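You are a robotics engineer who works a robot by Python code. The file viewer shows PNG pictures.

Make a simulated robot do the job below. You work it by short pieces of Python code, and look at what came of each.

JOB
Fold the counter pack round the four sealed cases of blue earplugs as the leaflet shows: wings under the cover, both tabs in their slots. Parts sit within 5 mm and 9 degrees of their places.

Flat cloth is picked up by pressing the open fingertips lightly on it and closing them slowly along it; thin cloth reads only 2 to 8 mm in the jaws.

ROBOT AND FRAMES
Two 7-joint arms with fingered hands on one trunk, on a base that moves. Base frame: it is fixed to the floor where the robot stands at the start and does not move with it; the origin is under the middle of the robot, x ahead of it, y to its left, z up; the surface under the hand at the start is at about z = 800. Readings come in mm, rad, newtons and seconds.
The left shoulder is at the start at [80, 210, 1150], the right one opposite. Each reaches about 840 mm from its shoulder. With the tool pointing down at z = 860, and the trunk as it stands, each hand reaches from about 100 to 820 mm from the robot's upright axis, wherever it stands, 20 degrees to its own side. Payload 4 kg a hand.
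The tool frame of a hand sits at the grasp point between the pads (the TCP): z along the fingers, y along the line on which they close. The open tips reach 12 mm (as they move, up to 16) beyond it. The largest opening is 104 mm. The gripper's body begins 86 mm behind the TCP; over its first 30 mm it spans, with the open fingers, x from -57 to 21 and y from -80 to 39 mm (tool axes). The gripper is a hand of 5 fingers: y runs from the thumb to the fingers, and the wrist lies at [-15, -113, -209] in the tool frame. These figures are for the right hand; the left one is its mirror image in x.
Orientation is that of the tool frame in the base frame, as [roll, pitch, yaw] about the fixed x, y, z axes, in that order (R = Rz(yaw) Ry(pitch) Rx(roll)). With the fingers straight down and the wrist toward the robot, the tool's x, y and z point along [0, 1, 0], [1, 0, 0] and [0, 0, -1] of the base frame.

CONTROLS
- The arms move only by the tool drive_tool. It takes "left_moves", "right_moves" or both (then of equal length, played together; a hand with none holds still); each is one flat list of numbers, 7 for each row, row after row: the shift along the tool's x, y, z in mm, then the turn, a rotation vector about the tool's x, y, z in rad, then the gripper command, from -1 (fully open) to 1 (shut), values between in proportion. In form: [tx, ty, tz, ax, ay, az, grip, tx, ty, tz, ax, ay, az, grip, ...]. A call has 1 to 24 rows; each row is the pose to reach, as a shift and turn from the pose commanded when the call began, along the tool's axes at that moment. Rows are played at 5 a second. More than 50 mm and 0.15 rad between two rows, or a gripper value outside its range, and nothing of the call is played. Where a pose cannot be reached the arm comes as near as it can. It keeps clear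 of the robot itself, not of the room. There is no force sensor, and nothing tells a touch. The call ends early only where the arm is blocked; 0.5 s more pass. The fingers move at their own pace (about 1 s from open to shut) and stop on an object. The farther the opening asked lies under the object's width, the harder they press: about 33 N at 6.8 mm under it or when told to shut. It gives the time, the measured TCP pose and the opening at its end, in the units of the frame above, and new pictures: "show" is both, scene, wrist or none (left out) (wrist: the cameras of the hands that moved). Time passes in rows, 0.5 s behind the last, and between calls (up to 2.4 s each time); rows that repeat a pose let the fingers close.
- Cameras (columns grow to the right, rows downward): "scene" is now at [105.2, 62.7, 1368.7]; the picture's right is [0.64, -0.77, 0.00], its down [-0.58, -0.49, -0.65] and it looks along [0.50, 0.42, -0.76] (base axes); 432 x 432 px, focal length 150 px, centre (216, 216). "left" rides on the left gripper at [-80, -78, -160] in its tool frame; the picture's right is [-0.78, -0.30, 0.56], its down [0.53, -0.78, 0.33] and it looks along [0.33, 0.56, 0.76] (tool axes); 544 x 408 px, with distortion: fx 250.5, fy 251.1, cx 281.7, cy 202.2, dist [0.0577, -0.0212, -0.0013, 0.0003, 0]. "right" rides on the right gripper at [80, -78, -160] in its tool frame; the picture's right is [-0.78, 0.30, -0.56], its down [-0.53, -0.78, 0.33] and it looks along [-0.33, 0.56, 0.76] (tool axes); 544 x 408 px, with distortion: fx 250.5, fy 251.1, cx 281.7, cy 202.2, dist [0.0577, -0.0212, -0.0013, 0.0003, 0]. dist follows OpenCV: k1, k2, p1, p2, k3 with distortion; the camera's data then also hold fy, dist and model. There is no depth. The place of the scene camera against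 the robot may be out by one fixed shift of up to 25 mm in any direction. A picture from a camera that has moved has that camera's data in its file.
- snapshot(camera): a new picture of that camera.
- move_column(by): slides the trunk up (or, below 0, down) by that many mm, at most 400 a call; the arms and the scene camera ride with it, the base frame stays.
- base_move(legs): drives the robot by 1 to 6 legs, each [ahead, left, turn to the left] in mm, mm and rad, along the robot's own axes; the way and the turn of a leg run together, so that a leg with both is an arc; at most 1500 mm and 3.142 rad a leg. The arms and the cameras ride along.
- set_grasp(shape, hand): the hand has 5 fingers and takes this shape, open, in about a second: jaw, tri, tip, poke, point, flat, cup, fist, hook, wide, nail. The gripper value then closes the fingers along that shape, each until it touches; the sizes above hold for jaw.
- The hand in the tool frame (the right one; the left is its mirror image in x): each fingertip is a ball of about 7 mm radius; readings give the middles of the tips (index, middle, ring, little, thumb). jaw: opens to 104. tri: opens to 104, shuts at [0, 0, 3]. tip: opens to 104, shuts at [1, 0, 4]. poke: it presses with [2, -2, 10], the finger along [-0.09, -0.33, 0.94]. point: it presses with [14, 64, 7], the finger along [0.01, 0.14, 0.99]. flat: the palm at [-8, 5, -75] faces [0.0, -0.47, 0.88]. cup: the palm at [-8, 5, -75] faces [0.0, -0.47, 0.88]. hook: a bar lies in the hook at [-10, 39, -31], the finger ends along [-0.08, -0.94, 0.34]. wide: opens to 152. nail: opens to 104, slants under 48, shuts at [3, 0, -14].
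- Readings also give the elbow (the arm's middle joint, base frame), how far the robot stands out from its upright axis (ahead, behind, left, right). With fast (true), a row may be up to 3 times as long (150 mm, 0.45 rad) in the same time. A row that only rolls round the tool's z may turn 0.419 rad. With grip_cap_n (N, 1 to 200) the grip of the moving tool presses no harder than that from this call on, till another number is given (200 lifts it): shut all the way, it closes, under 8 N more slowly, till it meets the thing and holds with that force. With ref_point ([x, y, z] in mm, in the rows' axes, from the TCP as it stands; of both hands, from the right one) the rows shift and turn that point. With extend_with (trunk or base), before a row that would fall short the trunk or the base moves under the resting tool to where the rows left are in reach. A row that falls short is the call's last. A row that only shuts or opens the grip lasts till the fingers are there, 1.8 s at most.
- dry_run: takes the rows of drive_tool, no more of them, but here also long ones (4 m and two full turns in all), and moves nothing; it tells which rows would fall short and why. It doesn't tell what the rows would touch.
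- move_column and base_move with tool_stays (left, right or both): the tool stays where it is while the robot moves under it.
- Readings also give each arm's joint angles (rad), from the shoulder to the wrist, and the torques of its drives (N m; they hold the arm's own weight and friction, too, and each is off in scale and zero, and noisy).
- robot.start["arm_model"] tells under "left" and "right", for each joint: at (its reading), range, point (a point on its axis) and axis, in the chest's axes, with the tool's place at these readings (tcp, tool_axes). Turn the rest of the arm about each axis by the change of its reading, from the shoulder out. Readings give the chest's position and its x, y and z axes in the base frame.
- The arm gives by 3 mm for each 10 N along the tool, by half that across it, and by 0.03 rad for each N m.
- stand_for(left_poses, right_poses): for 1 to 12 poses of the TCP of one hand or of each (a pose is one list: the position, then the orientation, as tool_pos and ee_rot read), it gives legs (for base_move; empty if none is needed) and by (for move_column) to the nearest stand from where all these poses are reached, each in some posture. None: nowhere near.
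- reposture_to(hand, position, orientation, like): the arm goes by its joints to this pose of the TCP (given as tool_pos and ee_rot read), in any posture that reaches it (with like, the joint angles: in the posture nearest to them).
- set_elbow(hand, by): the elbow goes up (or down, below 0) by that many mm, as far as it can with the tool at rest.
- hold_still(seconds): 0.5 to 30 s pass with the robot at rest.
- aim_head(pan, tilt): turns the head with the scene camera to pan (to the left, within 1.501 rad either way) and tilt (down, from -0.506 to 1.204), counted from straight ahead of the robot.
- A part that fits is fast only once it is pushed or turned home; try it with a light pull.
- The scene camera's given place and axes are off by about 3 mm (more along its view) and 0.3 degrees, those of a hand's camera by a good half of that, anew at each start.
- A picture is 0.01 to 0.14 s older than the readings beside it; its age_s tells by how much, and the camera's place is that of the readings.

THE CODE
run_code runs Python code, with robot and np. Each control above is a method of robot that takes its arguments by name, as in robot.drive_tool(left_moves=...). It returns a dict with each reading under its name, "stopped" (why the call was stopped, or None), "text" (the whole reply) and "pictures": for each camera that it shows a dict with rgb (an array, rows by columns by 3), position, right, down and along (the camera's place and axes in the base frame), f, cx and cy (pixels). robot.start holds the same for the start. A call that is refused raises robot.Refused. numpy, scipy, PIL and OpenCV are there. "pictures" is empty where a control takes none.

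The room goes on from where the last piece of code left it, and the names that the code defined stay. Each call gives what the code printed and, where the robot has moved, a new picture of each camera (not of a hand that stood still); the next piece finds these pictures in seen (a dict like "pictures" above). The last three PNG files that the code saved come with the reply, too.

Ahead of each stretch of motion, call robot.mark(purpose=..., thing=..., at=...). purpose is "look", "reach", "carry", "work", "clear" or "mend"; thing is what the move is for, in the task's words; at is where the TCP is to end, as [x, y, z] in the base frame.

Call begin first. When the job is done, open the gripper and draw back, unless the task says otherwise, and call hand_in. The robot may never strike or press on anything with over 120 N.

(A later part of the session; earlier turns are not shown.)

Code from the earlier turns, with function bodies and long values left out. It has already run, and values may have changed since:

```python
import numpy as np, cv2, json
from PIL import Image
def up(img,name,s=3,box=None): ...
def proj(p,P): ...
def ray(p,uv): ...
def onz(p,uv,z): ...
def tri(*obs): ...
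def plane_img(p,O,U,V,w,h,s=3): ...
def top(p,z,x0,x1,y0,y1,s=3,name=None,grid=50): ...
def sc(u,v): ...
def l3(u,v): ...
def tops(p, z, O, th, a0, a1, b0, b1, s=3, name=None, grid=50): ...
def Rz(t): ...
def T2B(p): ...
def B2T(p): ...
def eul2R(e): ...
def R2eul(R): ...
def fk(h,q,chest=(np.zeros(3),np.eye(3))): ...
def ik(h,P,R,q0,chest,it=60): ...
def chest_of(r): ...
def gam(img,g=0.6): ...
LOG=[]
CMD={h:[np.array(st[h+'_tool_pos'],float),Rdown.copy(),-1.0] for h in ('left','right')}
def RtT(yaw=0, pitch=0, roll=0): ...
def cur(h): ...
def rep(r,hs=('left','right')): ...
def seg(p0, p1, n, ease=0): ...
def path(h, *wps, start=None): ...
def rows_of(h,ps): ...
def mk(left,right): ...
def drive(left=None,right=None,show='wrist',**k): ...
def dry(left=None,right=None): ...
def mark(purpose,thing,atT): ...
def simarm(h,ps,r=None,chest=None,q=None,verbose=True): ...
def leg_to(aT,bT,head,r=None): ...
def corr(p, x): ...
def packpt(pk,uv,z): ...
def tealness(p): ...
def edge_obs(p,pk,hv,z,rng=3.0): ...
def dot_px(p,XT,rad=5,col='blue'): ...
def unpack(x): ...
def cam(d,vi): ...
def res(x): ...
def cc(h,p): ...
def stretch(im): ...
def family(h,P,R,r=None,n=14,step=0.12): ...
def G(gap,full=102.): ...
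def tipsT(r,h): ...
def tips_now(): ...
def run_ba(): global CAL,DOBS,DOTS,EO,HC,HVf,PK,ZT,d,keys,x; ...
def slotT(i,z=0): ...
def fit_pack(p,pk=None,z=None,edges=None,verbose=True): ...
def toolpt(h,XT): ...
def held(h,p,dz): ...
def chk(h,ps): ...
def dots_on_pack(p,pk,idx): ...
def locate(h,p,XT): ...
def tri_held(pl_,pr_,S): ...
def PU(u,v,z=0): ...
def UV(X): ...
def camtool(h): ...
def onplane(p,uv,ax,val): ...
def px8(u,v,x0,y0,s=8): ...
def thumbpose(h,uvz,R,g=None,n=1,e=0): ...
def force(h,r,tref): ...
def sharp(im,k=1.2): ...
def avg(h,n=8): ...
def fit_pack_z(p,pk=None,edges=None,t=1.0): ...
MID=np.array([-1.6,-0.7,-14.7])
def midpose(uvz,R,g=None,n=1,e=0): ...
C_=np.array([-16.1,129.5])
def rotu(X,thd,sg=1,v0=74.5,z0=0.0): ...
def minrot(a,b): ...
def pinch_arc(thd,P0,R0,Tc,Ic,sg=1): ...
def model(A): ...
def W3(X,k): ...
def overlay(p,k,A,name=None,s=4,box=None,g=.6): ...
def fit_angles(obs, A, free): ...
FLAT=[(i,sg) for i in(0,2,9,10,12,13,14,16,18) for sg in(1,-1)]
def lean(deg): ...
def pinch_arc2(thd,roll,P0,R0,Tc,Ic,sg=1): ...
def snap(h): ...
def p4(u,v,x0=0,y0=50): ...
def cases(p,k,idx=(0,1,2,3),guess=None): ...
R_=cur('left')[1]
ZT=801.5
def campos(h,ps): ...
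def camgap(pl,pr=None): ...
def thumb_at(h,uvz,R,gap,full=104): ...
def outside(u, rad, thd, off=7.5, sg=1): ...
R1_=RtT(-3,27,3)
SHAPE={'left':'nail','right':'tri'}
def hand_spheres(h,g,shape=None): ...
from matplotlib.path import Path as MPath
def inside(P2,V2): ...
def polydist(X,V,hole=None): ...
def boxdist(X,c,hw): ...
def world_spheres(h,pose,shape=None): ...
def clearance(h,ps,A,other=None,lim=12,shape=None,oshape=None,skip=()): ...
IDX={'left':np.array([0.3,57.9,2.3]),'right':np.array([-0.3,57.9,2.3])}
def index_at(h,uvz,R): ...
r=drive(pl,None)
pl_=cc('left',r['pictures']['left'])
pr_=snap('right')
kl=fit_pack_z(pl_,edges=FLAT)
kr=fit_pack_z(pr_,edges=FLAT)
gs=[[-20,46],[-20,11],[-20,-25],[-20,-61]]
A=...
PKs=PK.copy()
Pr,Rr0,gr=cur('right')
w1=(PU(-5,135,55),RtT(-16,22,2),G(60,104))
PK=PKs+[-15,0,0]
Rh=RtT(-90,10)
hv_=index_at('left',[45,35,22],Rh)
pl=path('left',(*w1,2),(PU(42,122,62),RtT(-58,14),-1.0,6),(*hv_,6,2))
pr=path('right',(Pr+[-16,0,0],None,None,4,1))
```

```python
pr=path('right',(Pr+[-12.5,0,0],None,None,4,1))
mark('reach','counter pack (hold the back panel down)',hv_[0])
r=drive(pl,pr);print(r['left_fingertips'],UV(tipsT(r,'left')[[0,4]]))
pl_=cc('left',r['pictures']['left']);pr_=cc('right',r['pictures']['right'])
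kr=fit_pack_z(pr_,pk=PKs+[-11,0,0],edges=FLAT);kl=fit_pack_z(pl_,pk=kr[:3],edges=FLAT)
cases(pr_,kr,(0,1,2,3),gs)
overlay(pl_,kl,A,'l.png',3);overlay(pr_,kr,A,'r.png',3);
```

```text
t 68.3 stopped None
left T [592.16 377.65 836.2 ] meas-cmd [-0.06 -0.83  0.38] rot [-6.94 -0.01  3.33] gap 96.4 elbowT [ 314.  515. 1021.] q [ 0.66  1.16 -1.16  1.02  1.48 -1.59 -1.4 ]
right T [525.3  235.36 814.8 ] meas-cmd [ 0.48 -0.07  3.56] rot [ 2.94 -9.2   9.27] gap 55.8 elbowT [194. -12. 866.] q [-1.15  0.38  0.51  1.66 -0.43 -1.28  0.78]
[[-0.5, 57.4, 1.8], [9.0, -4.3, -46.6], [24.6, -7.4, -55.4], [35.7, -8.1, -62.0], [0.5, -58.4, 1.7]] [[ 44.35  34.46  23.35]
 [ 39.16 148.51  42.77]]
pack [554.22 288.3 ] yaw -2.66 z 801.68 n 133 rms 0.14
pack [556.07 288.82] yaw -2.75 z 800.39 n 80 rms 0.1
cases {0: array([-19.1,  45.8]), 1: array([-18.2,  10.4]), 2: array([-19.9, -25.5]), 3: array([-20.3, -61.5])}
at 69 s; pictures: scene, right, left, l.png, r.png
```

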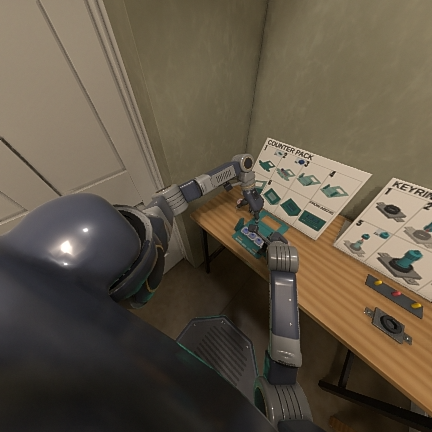

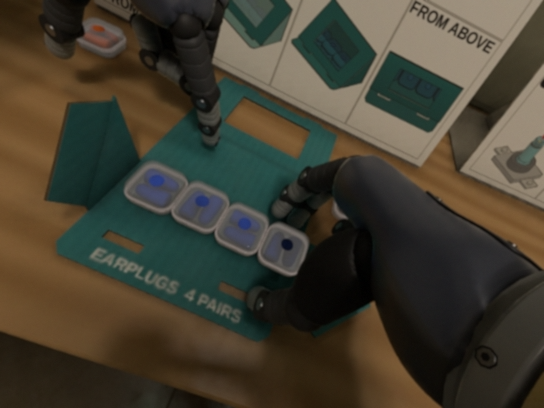

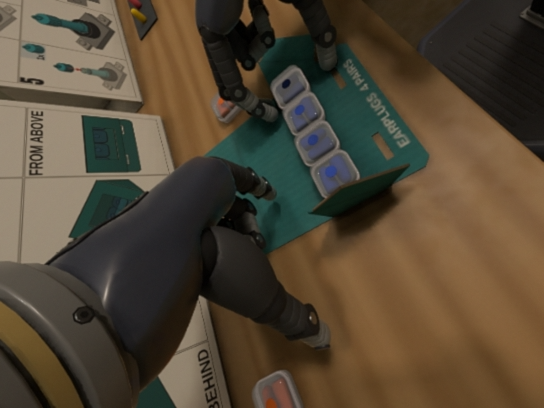

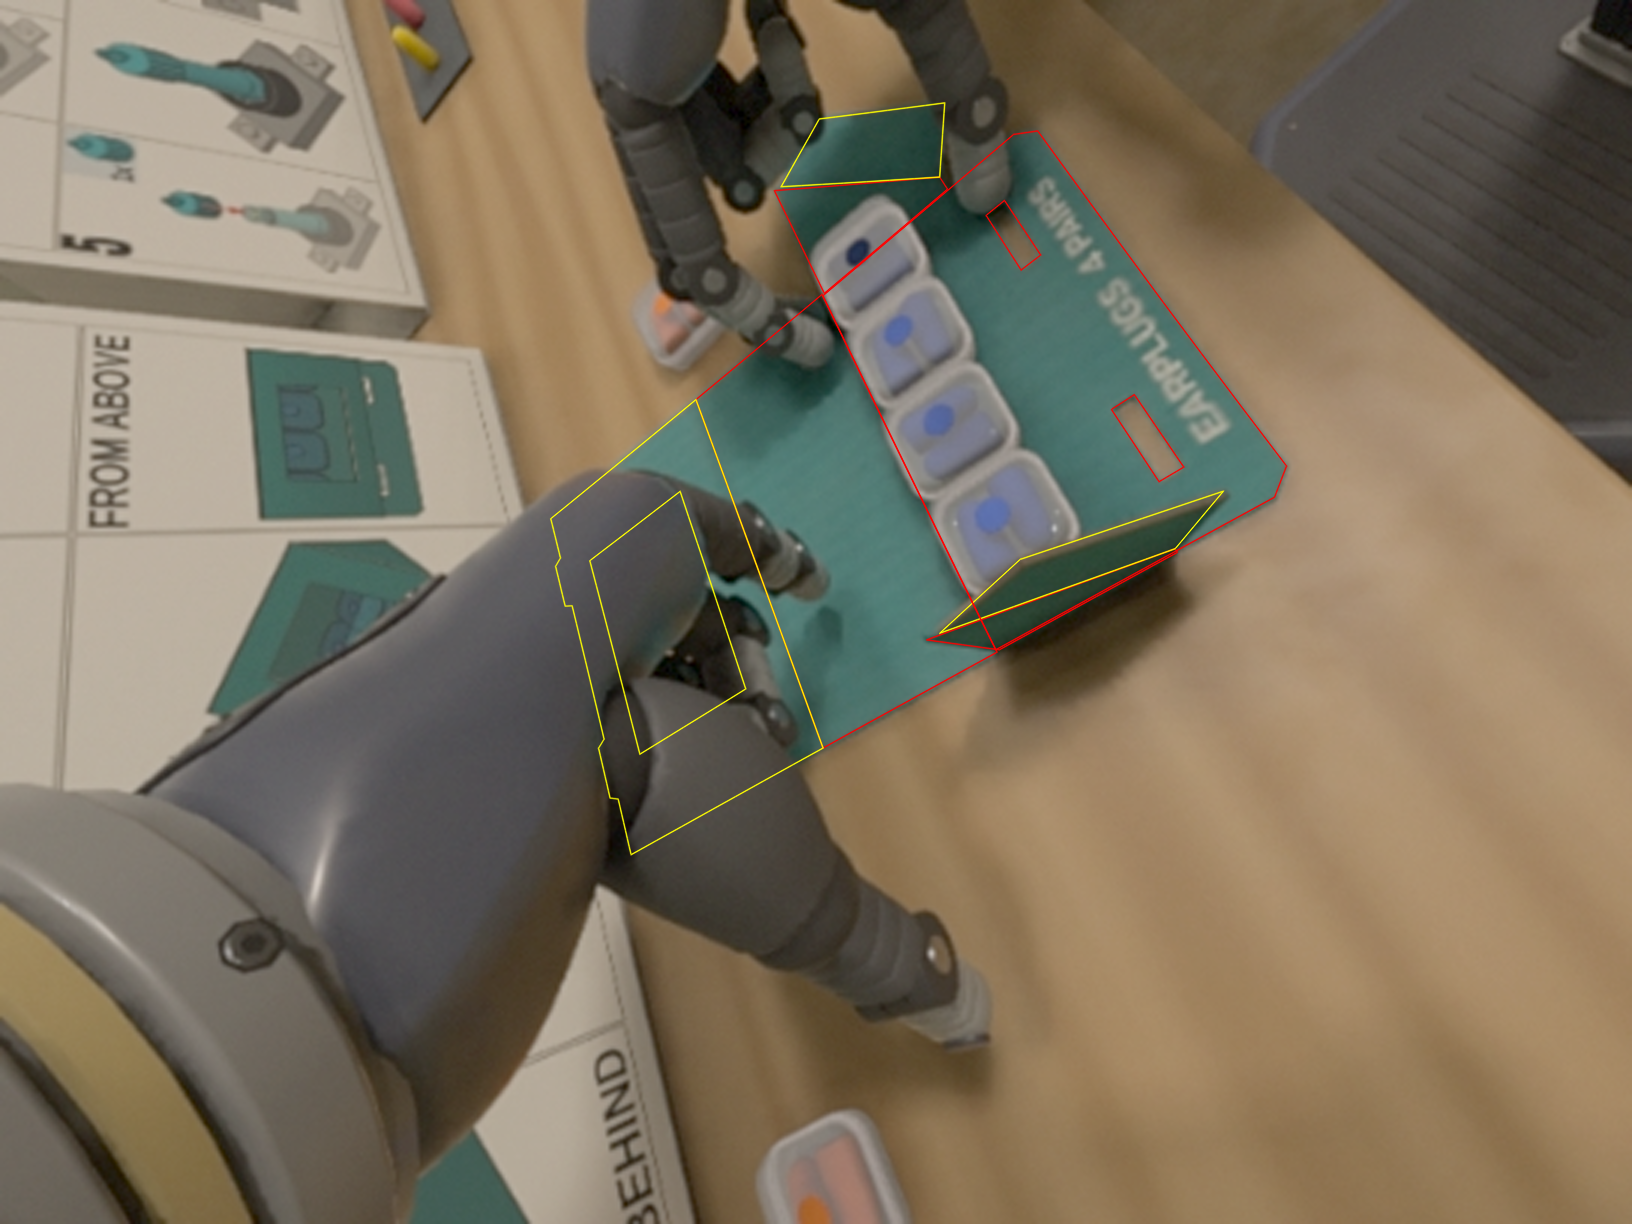

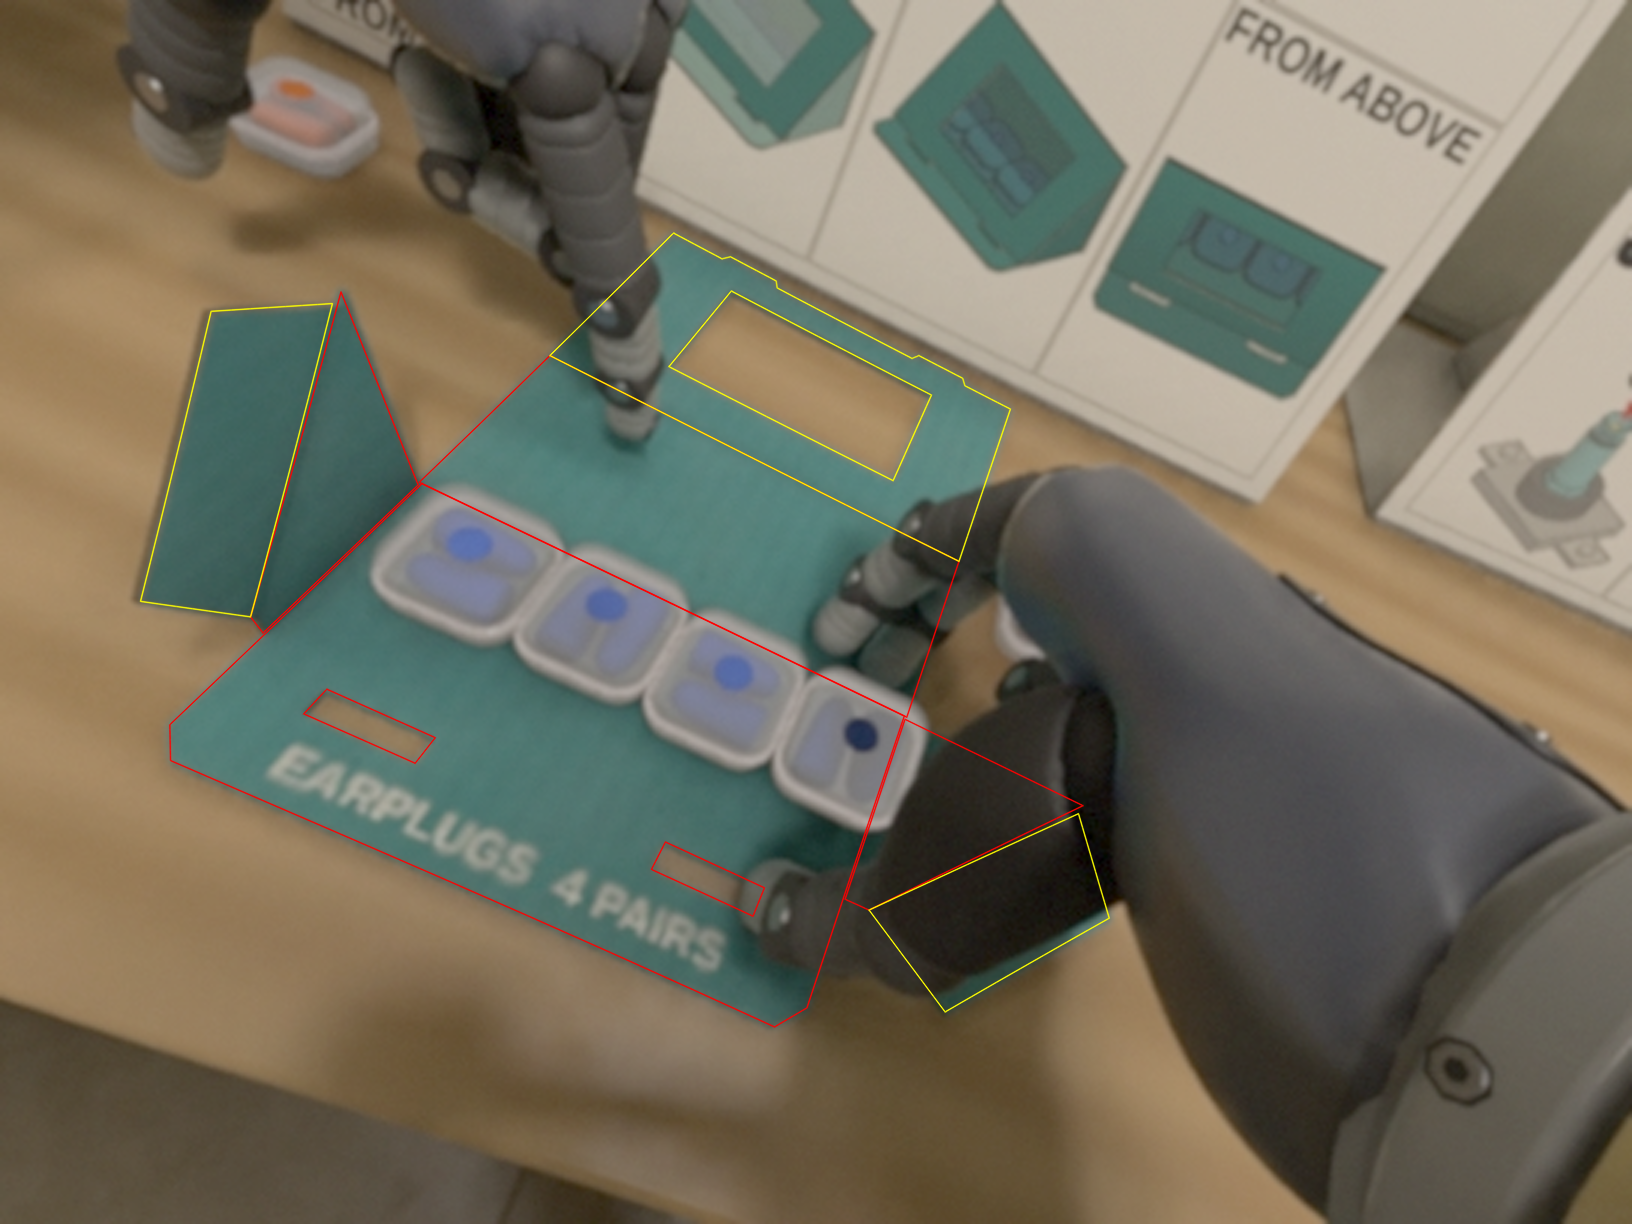

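```python
PKH={'left':np.array([555.8,289.0,np.radians(-2.7)]),'right':np.array([554.3,288.2,np.radians(-2.7)])};ZTH={'left':801.0,'right':802.2}
def use(h):
    global PK,ZT
    PK=PKH[h].copy();ZT=ZTH[h]
use('left');hp=index_at('left',[36,35,5.5],Rh);pl=path('left',(hp[0]+[0,0,4],Rh,-1.0,1),(*hp,1))
use('right');Pr,Rr0,gr=cur('right')
pr=[cur('right')]*2+path('right',(Pr+[3,-3,24],None,None,2,3),(PU(-18,-115,45),RtT(24,0),None,4,2))
chk('left',pl);chk('right',pr);clearance('right',pr[3:],A,pl[-1:])
tl0=np.array(r['left_joint torques'])
mark('reach','right wing of the counter pack',pr[-1][0])
r=drive(pl,pr,show='none');print(force('left',r,tl0))
r=rep(robot.set_grasp(shape='nail',hand='right'),['right']);SHAPE['right']='nail';CMD['right'][2]=-1.0
MIDR=np.array([1.6,-0.7,-14.7])
def midpose(h,uvz,R,g=None,n=1,e=0): return (PU(*uvz)-R@(MID if h=='left' else MIDR),R,g,n,e)
psi=35.;dr_=np.array([np.cos(np.radians(psi)),-np.sin(np.radians(psi))]);T_=np.array([-33,140.]);Ln=(-0.9-T_[0])/dr_[0]
ct_,ci_=5*np.tan(np.radians(45-psi)),5*np.tan(np.radians(psi));C_=(T_+dr_*(Ln+ci_-ct_)/2)*[1,-1];print(Ln+ct_+ci_,C_)
R_=RtT(psi-2.7,-1)
pr=path('right',midpose('right',[*C_,22],R_,n=3,e=1));pr=[(a,b,G(47,104)) for a,b,c in pr]
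clearance('right',[midpose('right',[*C_,7.5],R_,G(47,104))[:3]],A)
r=drive(None,pr,grip_cap_n=6);print(r['right_fingertips'],UV(tipsT(r,'right')[[0,4]]))
pr_=cc('right',r['pictures']['right']);kr=fit_pack_z(pr_,edges=FLAT);overlay(pr_,kr,A,'r.png',3);
```

```text
left 2 rows, max step 13.0 mm 0.000 rad
right 8 rows, max step 22.1 mm 0.196 rad
Traceback (most recent call last):
  File "code51", line 9, in <module>
    chk('left',pl);chk('right',pr);clearance('right',pr[3:],A,pl[-1:])
                   ~~~^^^^^^^^^^^^
  File "code22", line 5, in chk
    print(h,len(ps),'rows, max step %.1f mm %.3f rad'%(d,w));assert d<=50 and w<=0.15 and len(ps)<=24
                                                                    ^^^^^^^^^^^^^^^^^^^^^^^^^^^^^^^^^
AssertionError
at 69 s; pictures: none, as the robot has not moved
```

```python
pr=[cur('right')]*2+path('right',(Pr+[3,-3,24],None,None,2,3),(PU(-18,-115,45),RtT(24,0),None,5,1))
chk('left',pl);chk('right',pr);clearance('right',pr[3:],A,pl[-1:])
tl0=np.array(r['left_joint torques'])
mark('reach','right wing of the counter pack',pr[-1][0])
r=drive(pl,pr,show='none');print(force('left',r,tl0))
r=rep(robot.set_grasp(shape='nail',hand='right'),['right']);SHAPE['right']='nail';CMD['right'][2]=-1.0
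MIDR=np.array([1.6,-0.7,-14.7])
def midpose(h,uvz,R,g=None,n=1,e=0): return (PU(*uvz)-R@(MID if h=='left' else MIDR),R,g,n,e)
psi=35.;dr_=np.array([np.cos(np.radians(psi)),-np.sin(np.radians(psi))]);T_=np.array([-33,140.]);Ln=(-0.9-T_[0])/dr_[0]
ct_,ci_=5*np.tan(np.radians(45-psi)),5*np.tan(np.radians(psi));C_=(T_+dr_*(Ln+ci_-ct_)/2)*[1,-1];print(Ln+ct_+ci_,C_)
R_=RtT(psi-2.7,-1)
pr=path('right',midpose('right',[*C_,30],R_,n=3,e=1));pr=[(a,b,G(47,104)) for a,b,c in pr]
clearance('right',[midpose('right',[*C_,7.5],R_,G(47,104))[:3]],A)
r=drive(None,pr,grip_cap_n=6);print(r['right_fingertips'],UV(tipsT(r,'right')[[0,4]]))
pr_=cc('right',r['pictures']['right']);kr=fit_pack_z(pr_,edges=FLAT);overlay(pr_,kr,A,'r.png',3);
```

```text
left 2 rows, max step 13.0 mm 0.000 rad
right 9 rows, max step 16.1 mm 0.131 rad
right 0 cases/middle 10
t 71.5 stopped None
left T [592.79 379.66 818.9 ] meas-cmd [-0.32  0.77  0.08] rot [-8.94  0.97  6.33] gap 98.5 elbowT [ 310.  513. 1016.] q [ 0.66  1.13 -1.17  1.    1.46 -1.57 -1.42]
right T [530.16 174.5  846.4 ] meas-cmd [-0.74  0.32 -0.8 ] rot [-2.89  1.54  7.65] gap 56.3 elbowT [223.   0. 869.] q [-0.95  0.46  0.45  1.76 -0.29 -1.53  0.07]
[0.5  0.8  2.32]
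t 72.4 stopped None
right T [530.16 174.5  846.5 ] meas-cmd [-0.74  0.32 -0.7 ] rot [-1.97  1.96  5.65] gap 101.8 elbowT [222.   1. 873.] q [-0.95  0.46  0.45  1.76 -0.29 -1.53  0.08]
43.569536893833614 [ -15.88 -128.01]
right 0 table/thumb -1, orange/index 2
t 73.9 stopped None
right T [534.76 158.79 819.2 ] meas-cmd [ 0.69 -1.44  1.69] rot [-2.38  1.88  2.79] gap 52.6 elbowT [215. -26. 863.] q [-0.89  0.36  0.47  1.76 -0.12 -1.42 -0.1 ]
[[0.4, 29.9, -10.5], [-8.7, -3.6, -48.7], [-24.1, -6.9, -56.0], [-36.3, -7.6, -62.6], [0.1, -31.5, -11.6]] [[  10.66 -112.72   27.93]
 [ -39.37 -148.33   28.14]]
pack [555.74 294.91] yaw -2.75 z 800.56 n 181 rms 0.2
at 74 s; pictures: scene, right, left, r.png
```

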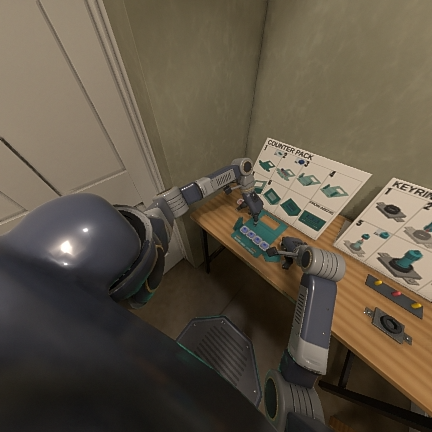

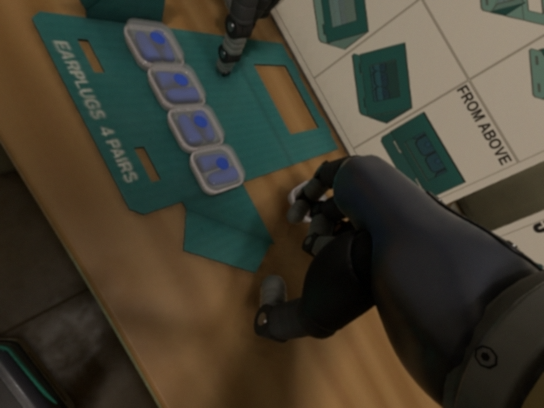

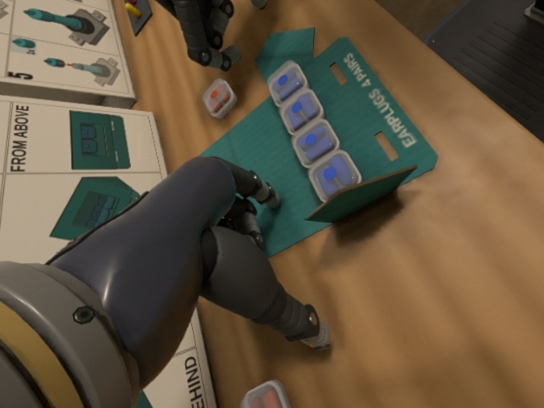

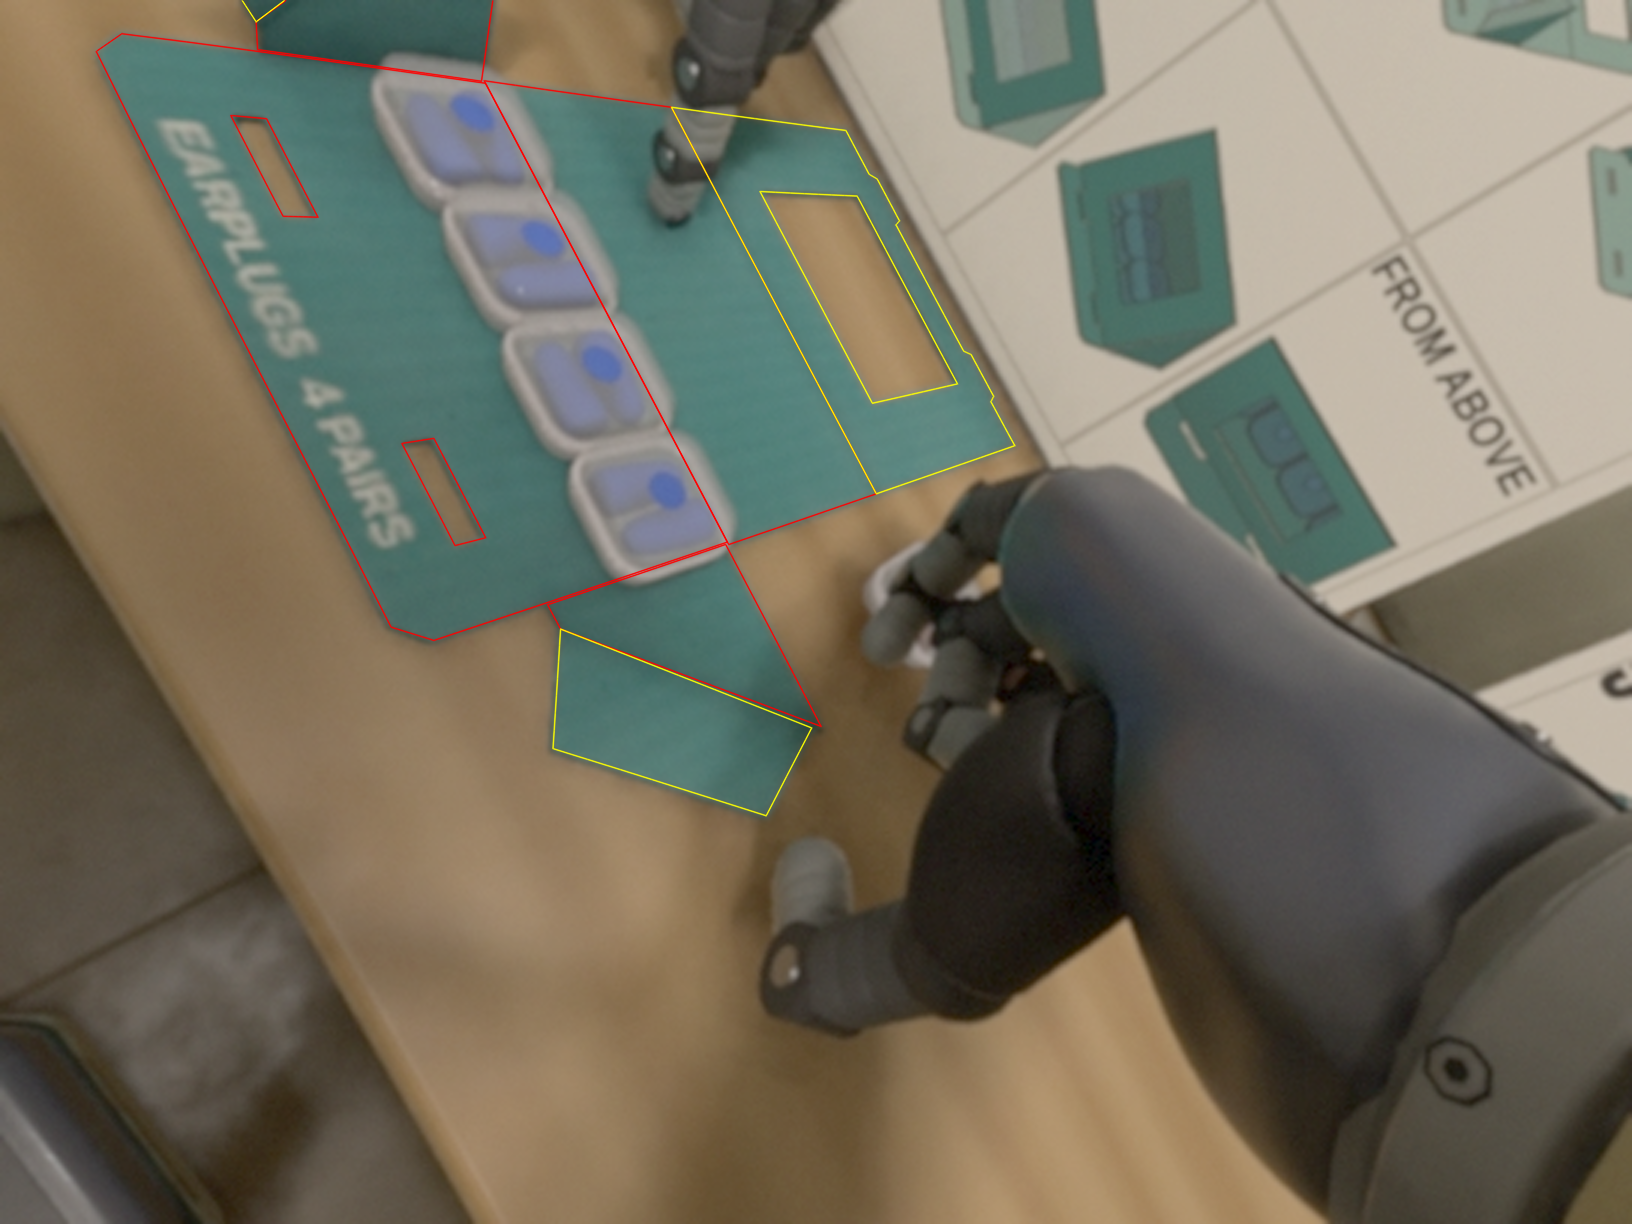

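```python
print([ (x['clock'],x['left_fingertips'][0],x['left_finger_gap'],x['left_joint torques']) for x in LOG[-4:]])
use('left');print(UV(tipsT(r,'left')[[0,4]]));print(tips_now())
pl_=snap('left');kl=fit_pack_z(pl_,pk=kr[:3],edges=FLAT)
pr_=snap('right');kr=fit_pack_z(pr_,pk=kr[:3],edges=FLAT)
cases(pr_,kr,(0,1,2,3),gs)
overlay(pl_,kl,A,'l.png',6,(200,20,450,280));up(gam(pr_['rgb']),'r.png',12,(190,0,290,100))
```

```text
[(68.3, [-0.5, 57.4, 1.8], 96.4, [-1.08, 21.36, 3.98, 3.8, 0.63, 0.29, 0.15]), (71.5, [-0.3, 58.8, 1.6], 98.5, [-1.71, 20.2, 3.27, 4.01, 0.59, 0.19, 0.07]), (72.4, [-0.3, 58.8, 1.6], 95.7, [-1.02, 19.94, 3.51, 3.81, 0.39, 0.25, 0.11]), (73.9, [0.8, 51.2, 4.7], 97.6, [0.21, 19.5, 2.92, 2.86, -0.15, 0.09, 0.08])]
[[ 36.83  39.8    6.52]
 [ 31.06 147.38  26.9 ]]
{'left': array([[ -1.63,  49.75,   5.26],
       [  9.  ,  -4.  , -47.2 ],
       [ 25.11,  -6.6 , -54.87],
       [ 35.55,  -7.68, -61.79],
       [ -0.61, -59.05,   2.11]]), 'right': array([[  0.62,  29.78, -14.97],
       [ -9.25,  -4.54, -47.57],
       [-25.28,  -7.86, -55.63],
       [-36.55,  -8.68, -62.65],
       [  0.79, -31.95, -15.05]])}
pack [554.35 296.78] yaw -2.69 z 800.5 n 102 rms 0.09
pack [555.48 296.91] yaw -2.78 z 800.61 n 180 rms 0.21
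cases {0: array([-19. ,  46.3]), 1: array([-18.2,  10.9]), 2: array([-19.9, -24.8]), 3: array([-20.4, -60.7])}
at 78 s; pictures: scene, right, left, l.png, r.png
```

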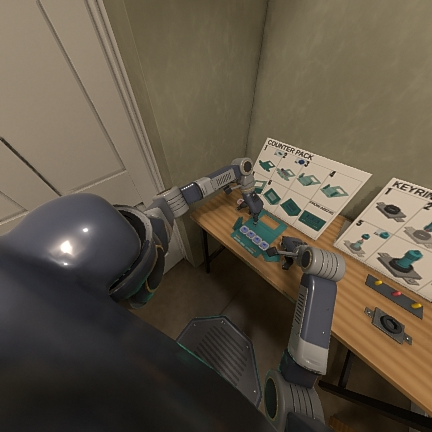

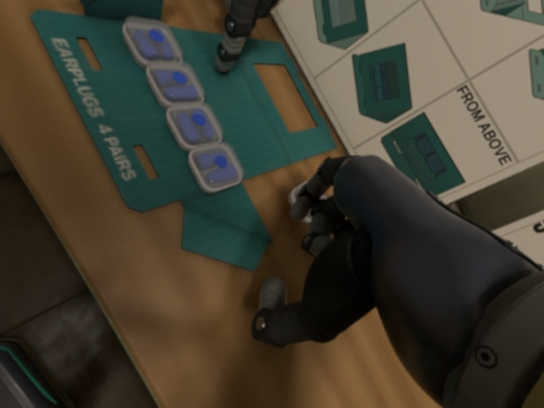

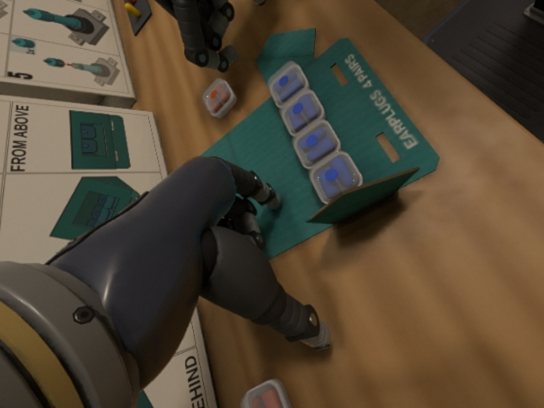

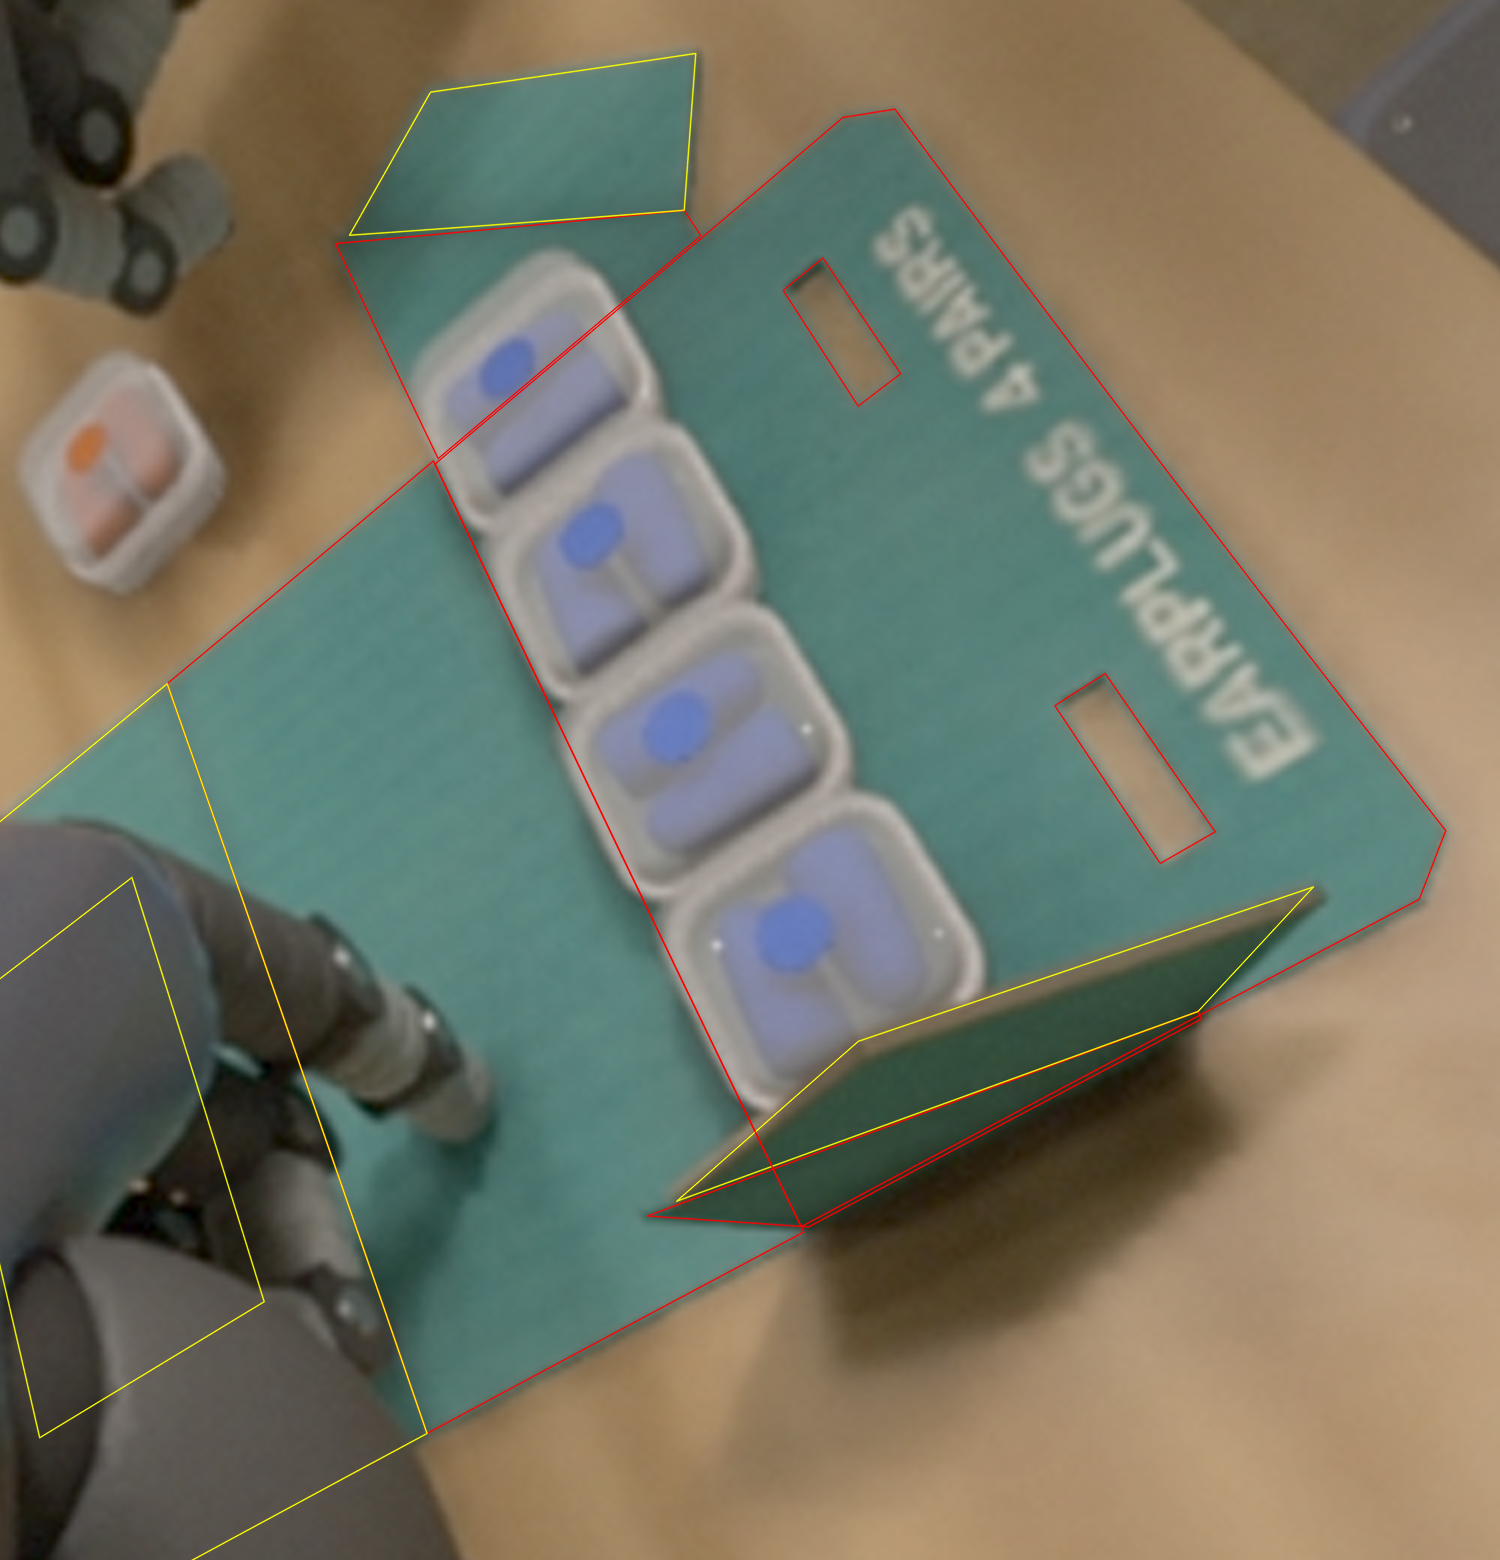

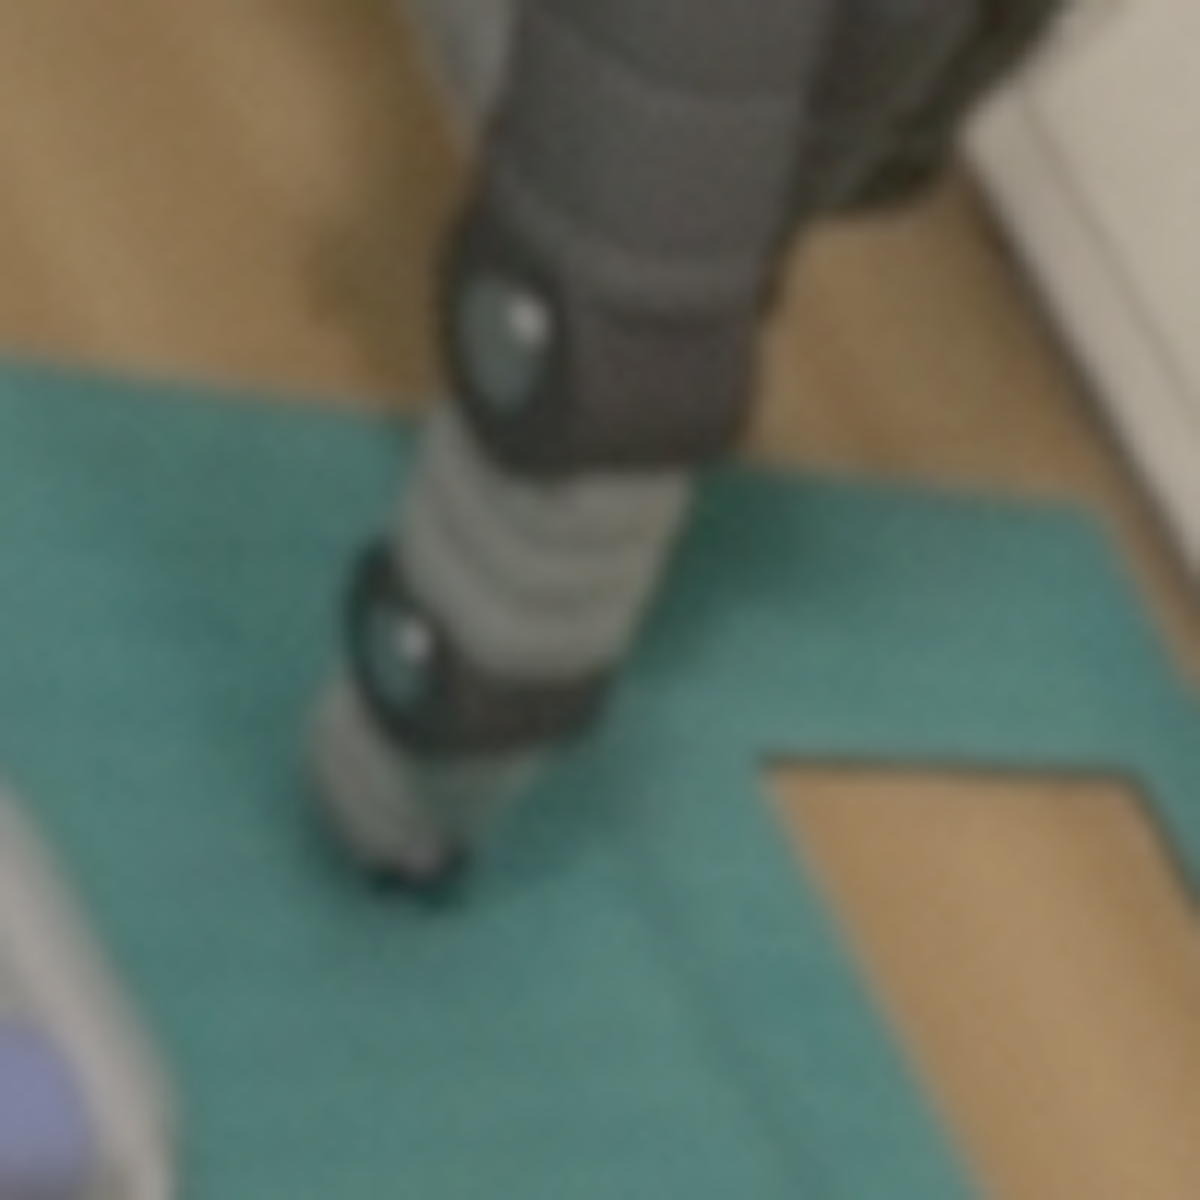

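```python
for i in range(2):
    pr_=snap('right');kr=fit_pack_z(pr_,pk=kr[:3],edges=FLAT);print(tips_now()['left'][[0,4]])
```

```text
pack [555.66 296.62] yaw -2.78 z 800.51 n 178 rms 0.2
[[  0.27  50.17   4.17]
 [ -0.61 -59.05   2.11]]
pack [555.58 296.87] yaw -2.78 z 800.57 n 182 rms 0.21
[[ -0.38  49.11   5.37]
 [ -0.61 -59.05   2.11]]
at 82 s; pictures: scene
```

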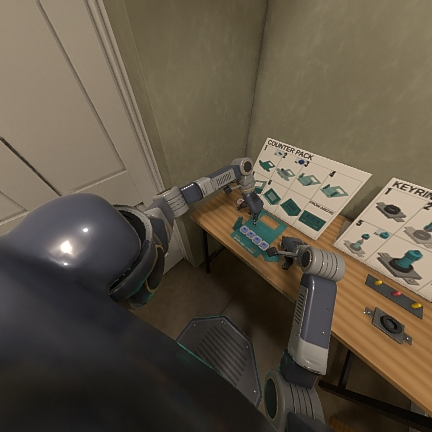

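```python
PKH={'left':np.array([554.6,296.8,np.radians(-2.75)]),'right':np.array([555.4,296.9,np.radians(-2.75)])};ZTH={'left':800.8,'right':801.0};use('right')
tr0=np.array(r['right_joint torques'])
pr=path('right',midpose('right',[C_[0],C_[1]+.5,13],R_,n=2,e=2),midpose('right',[C_[0],C_[1]+.5,4.2],R_,n=2))
clearance('right',[midpose('right',[*C_,7.5],R_,G(47,104))[:3]],A)
mark('work','right wing of the counter pack',pr[-1][0])
r=drive(None,pr);F=force('right',r,tr0);print(r['right_fingertips'],UV(tipsT(r,'right')[[0,4]]),F)
i1=cv2.resize(gam(r['pictures']['right']['rgb'])[170:330,200:340],None,fx=6,fy=6,interpolation=cv2.INTER_CUBIC)
dz=r['right_tool_pos'][2]-CMD['right'][0][2]
if F[2]>3.5 or dz>2.2:
    r=drive(None,path('right',(None,None,1.0,1)),grip_cap_n=6);print(r['right_fingertips'],UV(tipsT(r,'right')[[0,4]]),force('right',r,tr0))
i2=cv2.resize(gam(r['pictures']['right']['rgb'])[170:330,200:340],None,fx=6,fy=6,interpolation=cv2.INTER_CUBIC)
Image.fromarray(np.hstack([i1,i2])).save('r.png')
pr_=cc('right',r['pictures']['right']);kr=fit_pack_z(pr_,edges=FLAT);print(r['left_fingertips'][0])
```

```text
right 0 table/thumb -1, orange/index 1
t 83.9 stopped None
right T [534.08 168.97 794.1 ] meas-cmd [-1.   -0.49  3.59] rot [-1.31  0.19  2.79] gap 46.4 elbowT [209. -34. 860.] q [-0.91  0.33  0.46  1.7  -0.12 -1.33 -0.06]
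[[1.2, 30.3, -13.6], [-9.0, -3.8, -47.2], [-25.3, -7.3, -54.2], [-36.3, -7.6, -62.6], [1.3, -31.1, -14.9]] [[   8.72 -110.48    7.2 ]
 [ -41.52 -145.81    7.48]] [-1.12  0.53  4.97]
t 85.2 stopped None
right T [536.3 169.  793.5] meas-cmd [ 1.21 -0.45  2.99] rot [-1.84  1.04  0.79] gap 36.2 elbowT [208. -36. 863.] q [-0.91  0.33  0.46  1.7  -0.12 -1.33 -0.06]
[[1.6, 22.3, -13.8], [-8.8, -3.5, -48.7], [-25.3, -7.3, -54.2], [-36.3, -7.6, -62.6], [2.8, -28.5, -14.7]] [[   4.2  -114.65    6.64]
 [ -38.07 -142.88    6.75]] [ 0.41 -0.05  3.52]
pack [555.39 297.17] yaw -2.7 z 802.28 n 175 rms 0.22
[-1.4, 50.7, 4.1]
at 86 s; pictures: scene, right, r.png
```

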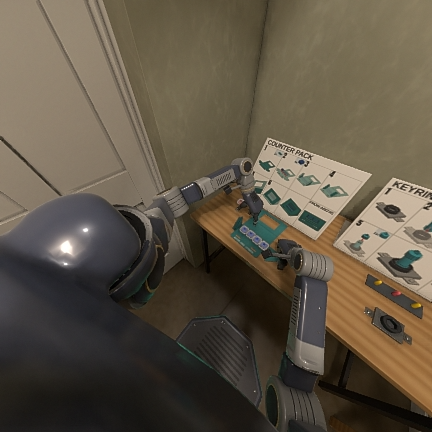

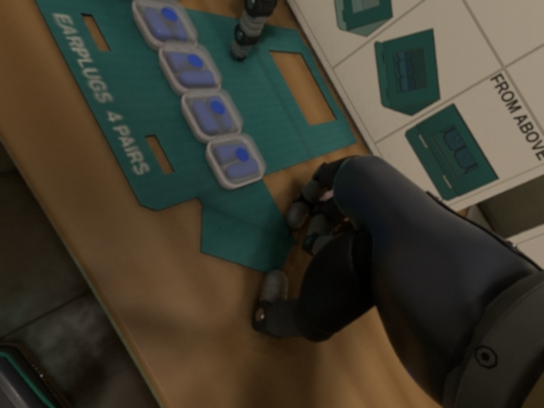

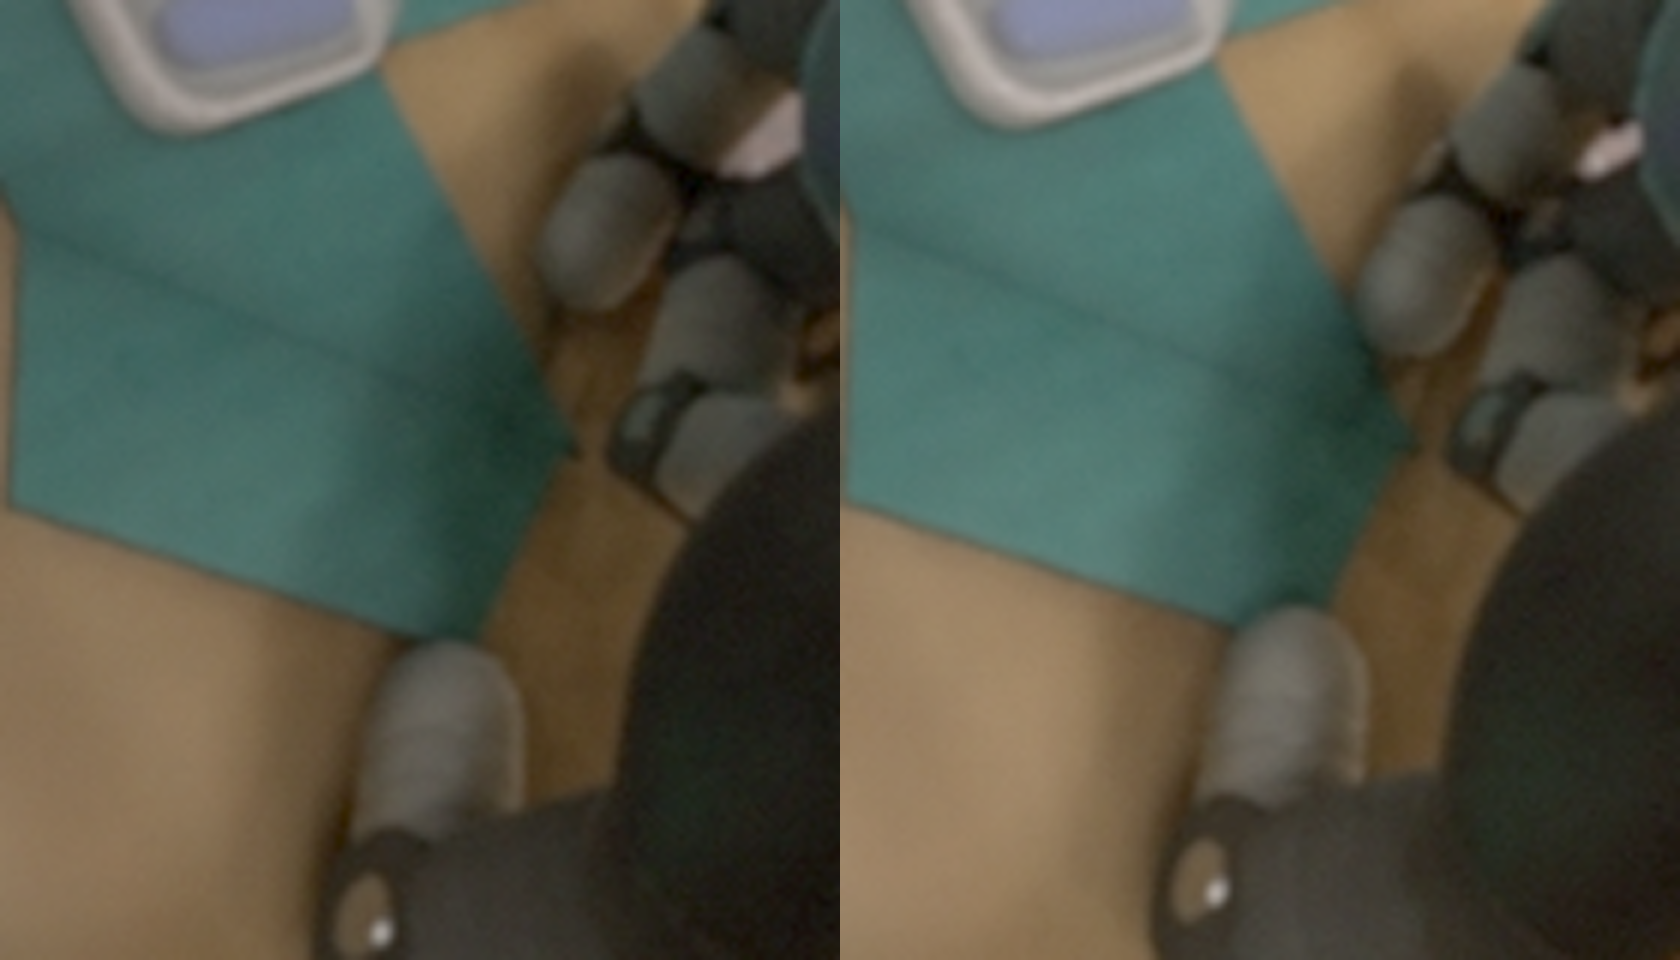

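```python
TcR=np.array([-33.5,-139,-1.]);IcR=np.array([-0.9,-117,-1.])
P0,R0,_=cur('right');GR=(P0+[0,0,2.5],R0.copy(),TcR,IcR,-1)
full=[pinch_arc2(t,max(0,(t-30)*0.1),*GR) for t in (30,50,70,90,110)]
clearance('right',full,[dict(A,sr=t) for t in (30,50,70,90,110)],skip=('sr','wr'));simarm('right',full);print(campos('right',full))
pr=[pinch_arc(t,*GR) for t in (1,4,9,15,21,26,30)];chk('right',pr)
mark('work','right side of the counter pack',pr[-1][0])
r=drive(None,pr);print(r['right_fingertips'],UV(tipsT(r,'right')[[0,4]]),r['left_fingertips'][0])
pl_=snap('left');pr_=cc('right',r['pictures']['right'])
kr=fit_pack_z(pr_,edges=FLAT);kl=fit_pack_z(pl_,edges=FLAT);A['sr']=30
overlay(pl_,kl,A,'l.png',5,(180,0,460,240));overlay(pr_,kr,A,'r.png',4,(0,0,380,380));
```

```text
right 4 hand/camera 2
right 0 q [-0.86  0.62  0.44  1.49 -0.27 -1.67 -0.04] err 0.0 elb [259.  28. 896.] wr [ 493.  137. 1051.]
right 1 q [-0.84  0.79  0.41  1.29 -0.4  -1.8   0.06] err 0.0 elb [285.  59. 926.] wr [ 518.  179. 1072.]
right 2 q [-0.83  0.93  0.4   1.06 -0.51 -1.87  0.21] err 0.0 elb [304.  82. 957.] wr [ 539.  222. 1081.]
right 3 q [-0.83  1.05  0.4   0.83 -0.59 -1.89  0.43] err 0.0 elb [318.  99. 986.] wr [ 552.  262. 1081.]
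right 4 q [-0.83  1.15  0.4   0.61 -0.66 -1.88  0.68] err 0.0 elb [ 327.  111. 1011.] wr [ 555.  296. 1074.]
[[ 465.78  230.25  993.98]
 [ 492.66  267.77 1006.51]
 [ 519.13  305.89 1007.92]
 [ 543.    339.97 1000.33]
 [ 561.39  367.28  987.28]]
right 7 rows, max step 5.5 mm 0.059 rad
t 88.0 stopped None
right T [533.3  174.14 820.3 ] meas-cmd [-0.32 -1.28  0.9 ] rot [-6.52 -3.07  2.67] gap 32.6 elbowT [257.  29. 896.] q [-0.87  0.62  0.46  1.51 -0.28 -1.68 -0.06]
[[1.6, 22.3, -13.8], [-8.8, -2.8, -56.2], [-25.4, -4.8, -62.7], [-36.8, -6.2, -67.7], [1.4, -26.9, -14.2]] [[   4.35 -109.07   26.72]
 [ -35.95 -133.93   40.07]] [-0.2, 49.3, 3.6]
pack [555.65 299.45] yaw -3.01 z 803.47 n 133 rms 0.16
pack [555.32 299.52] yaw -3.12 z 800.38 n 88 rms 0.1
at 89 s; pictures: scene, right, l.png, r.png
```

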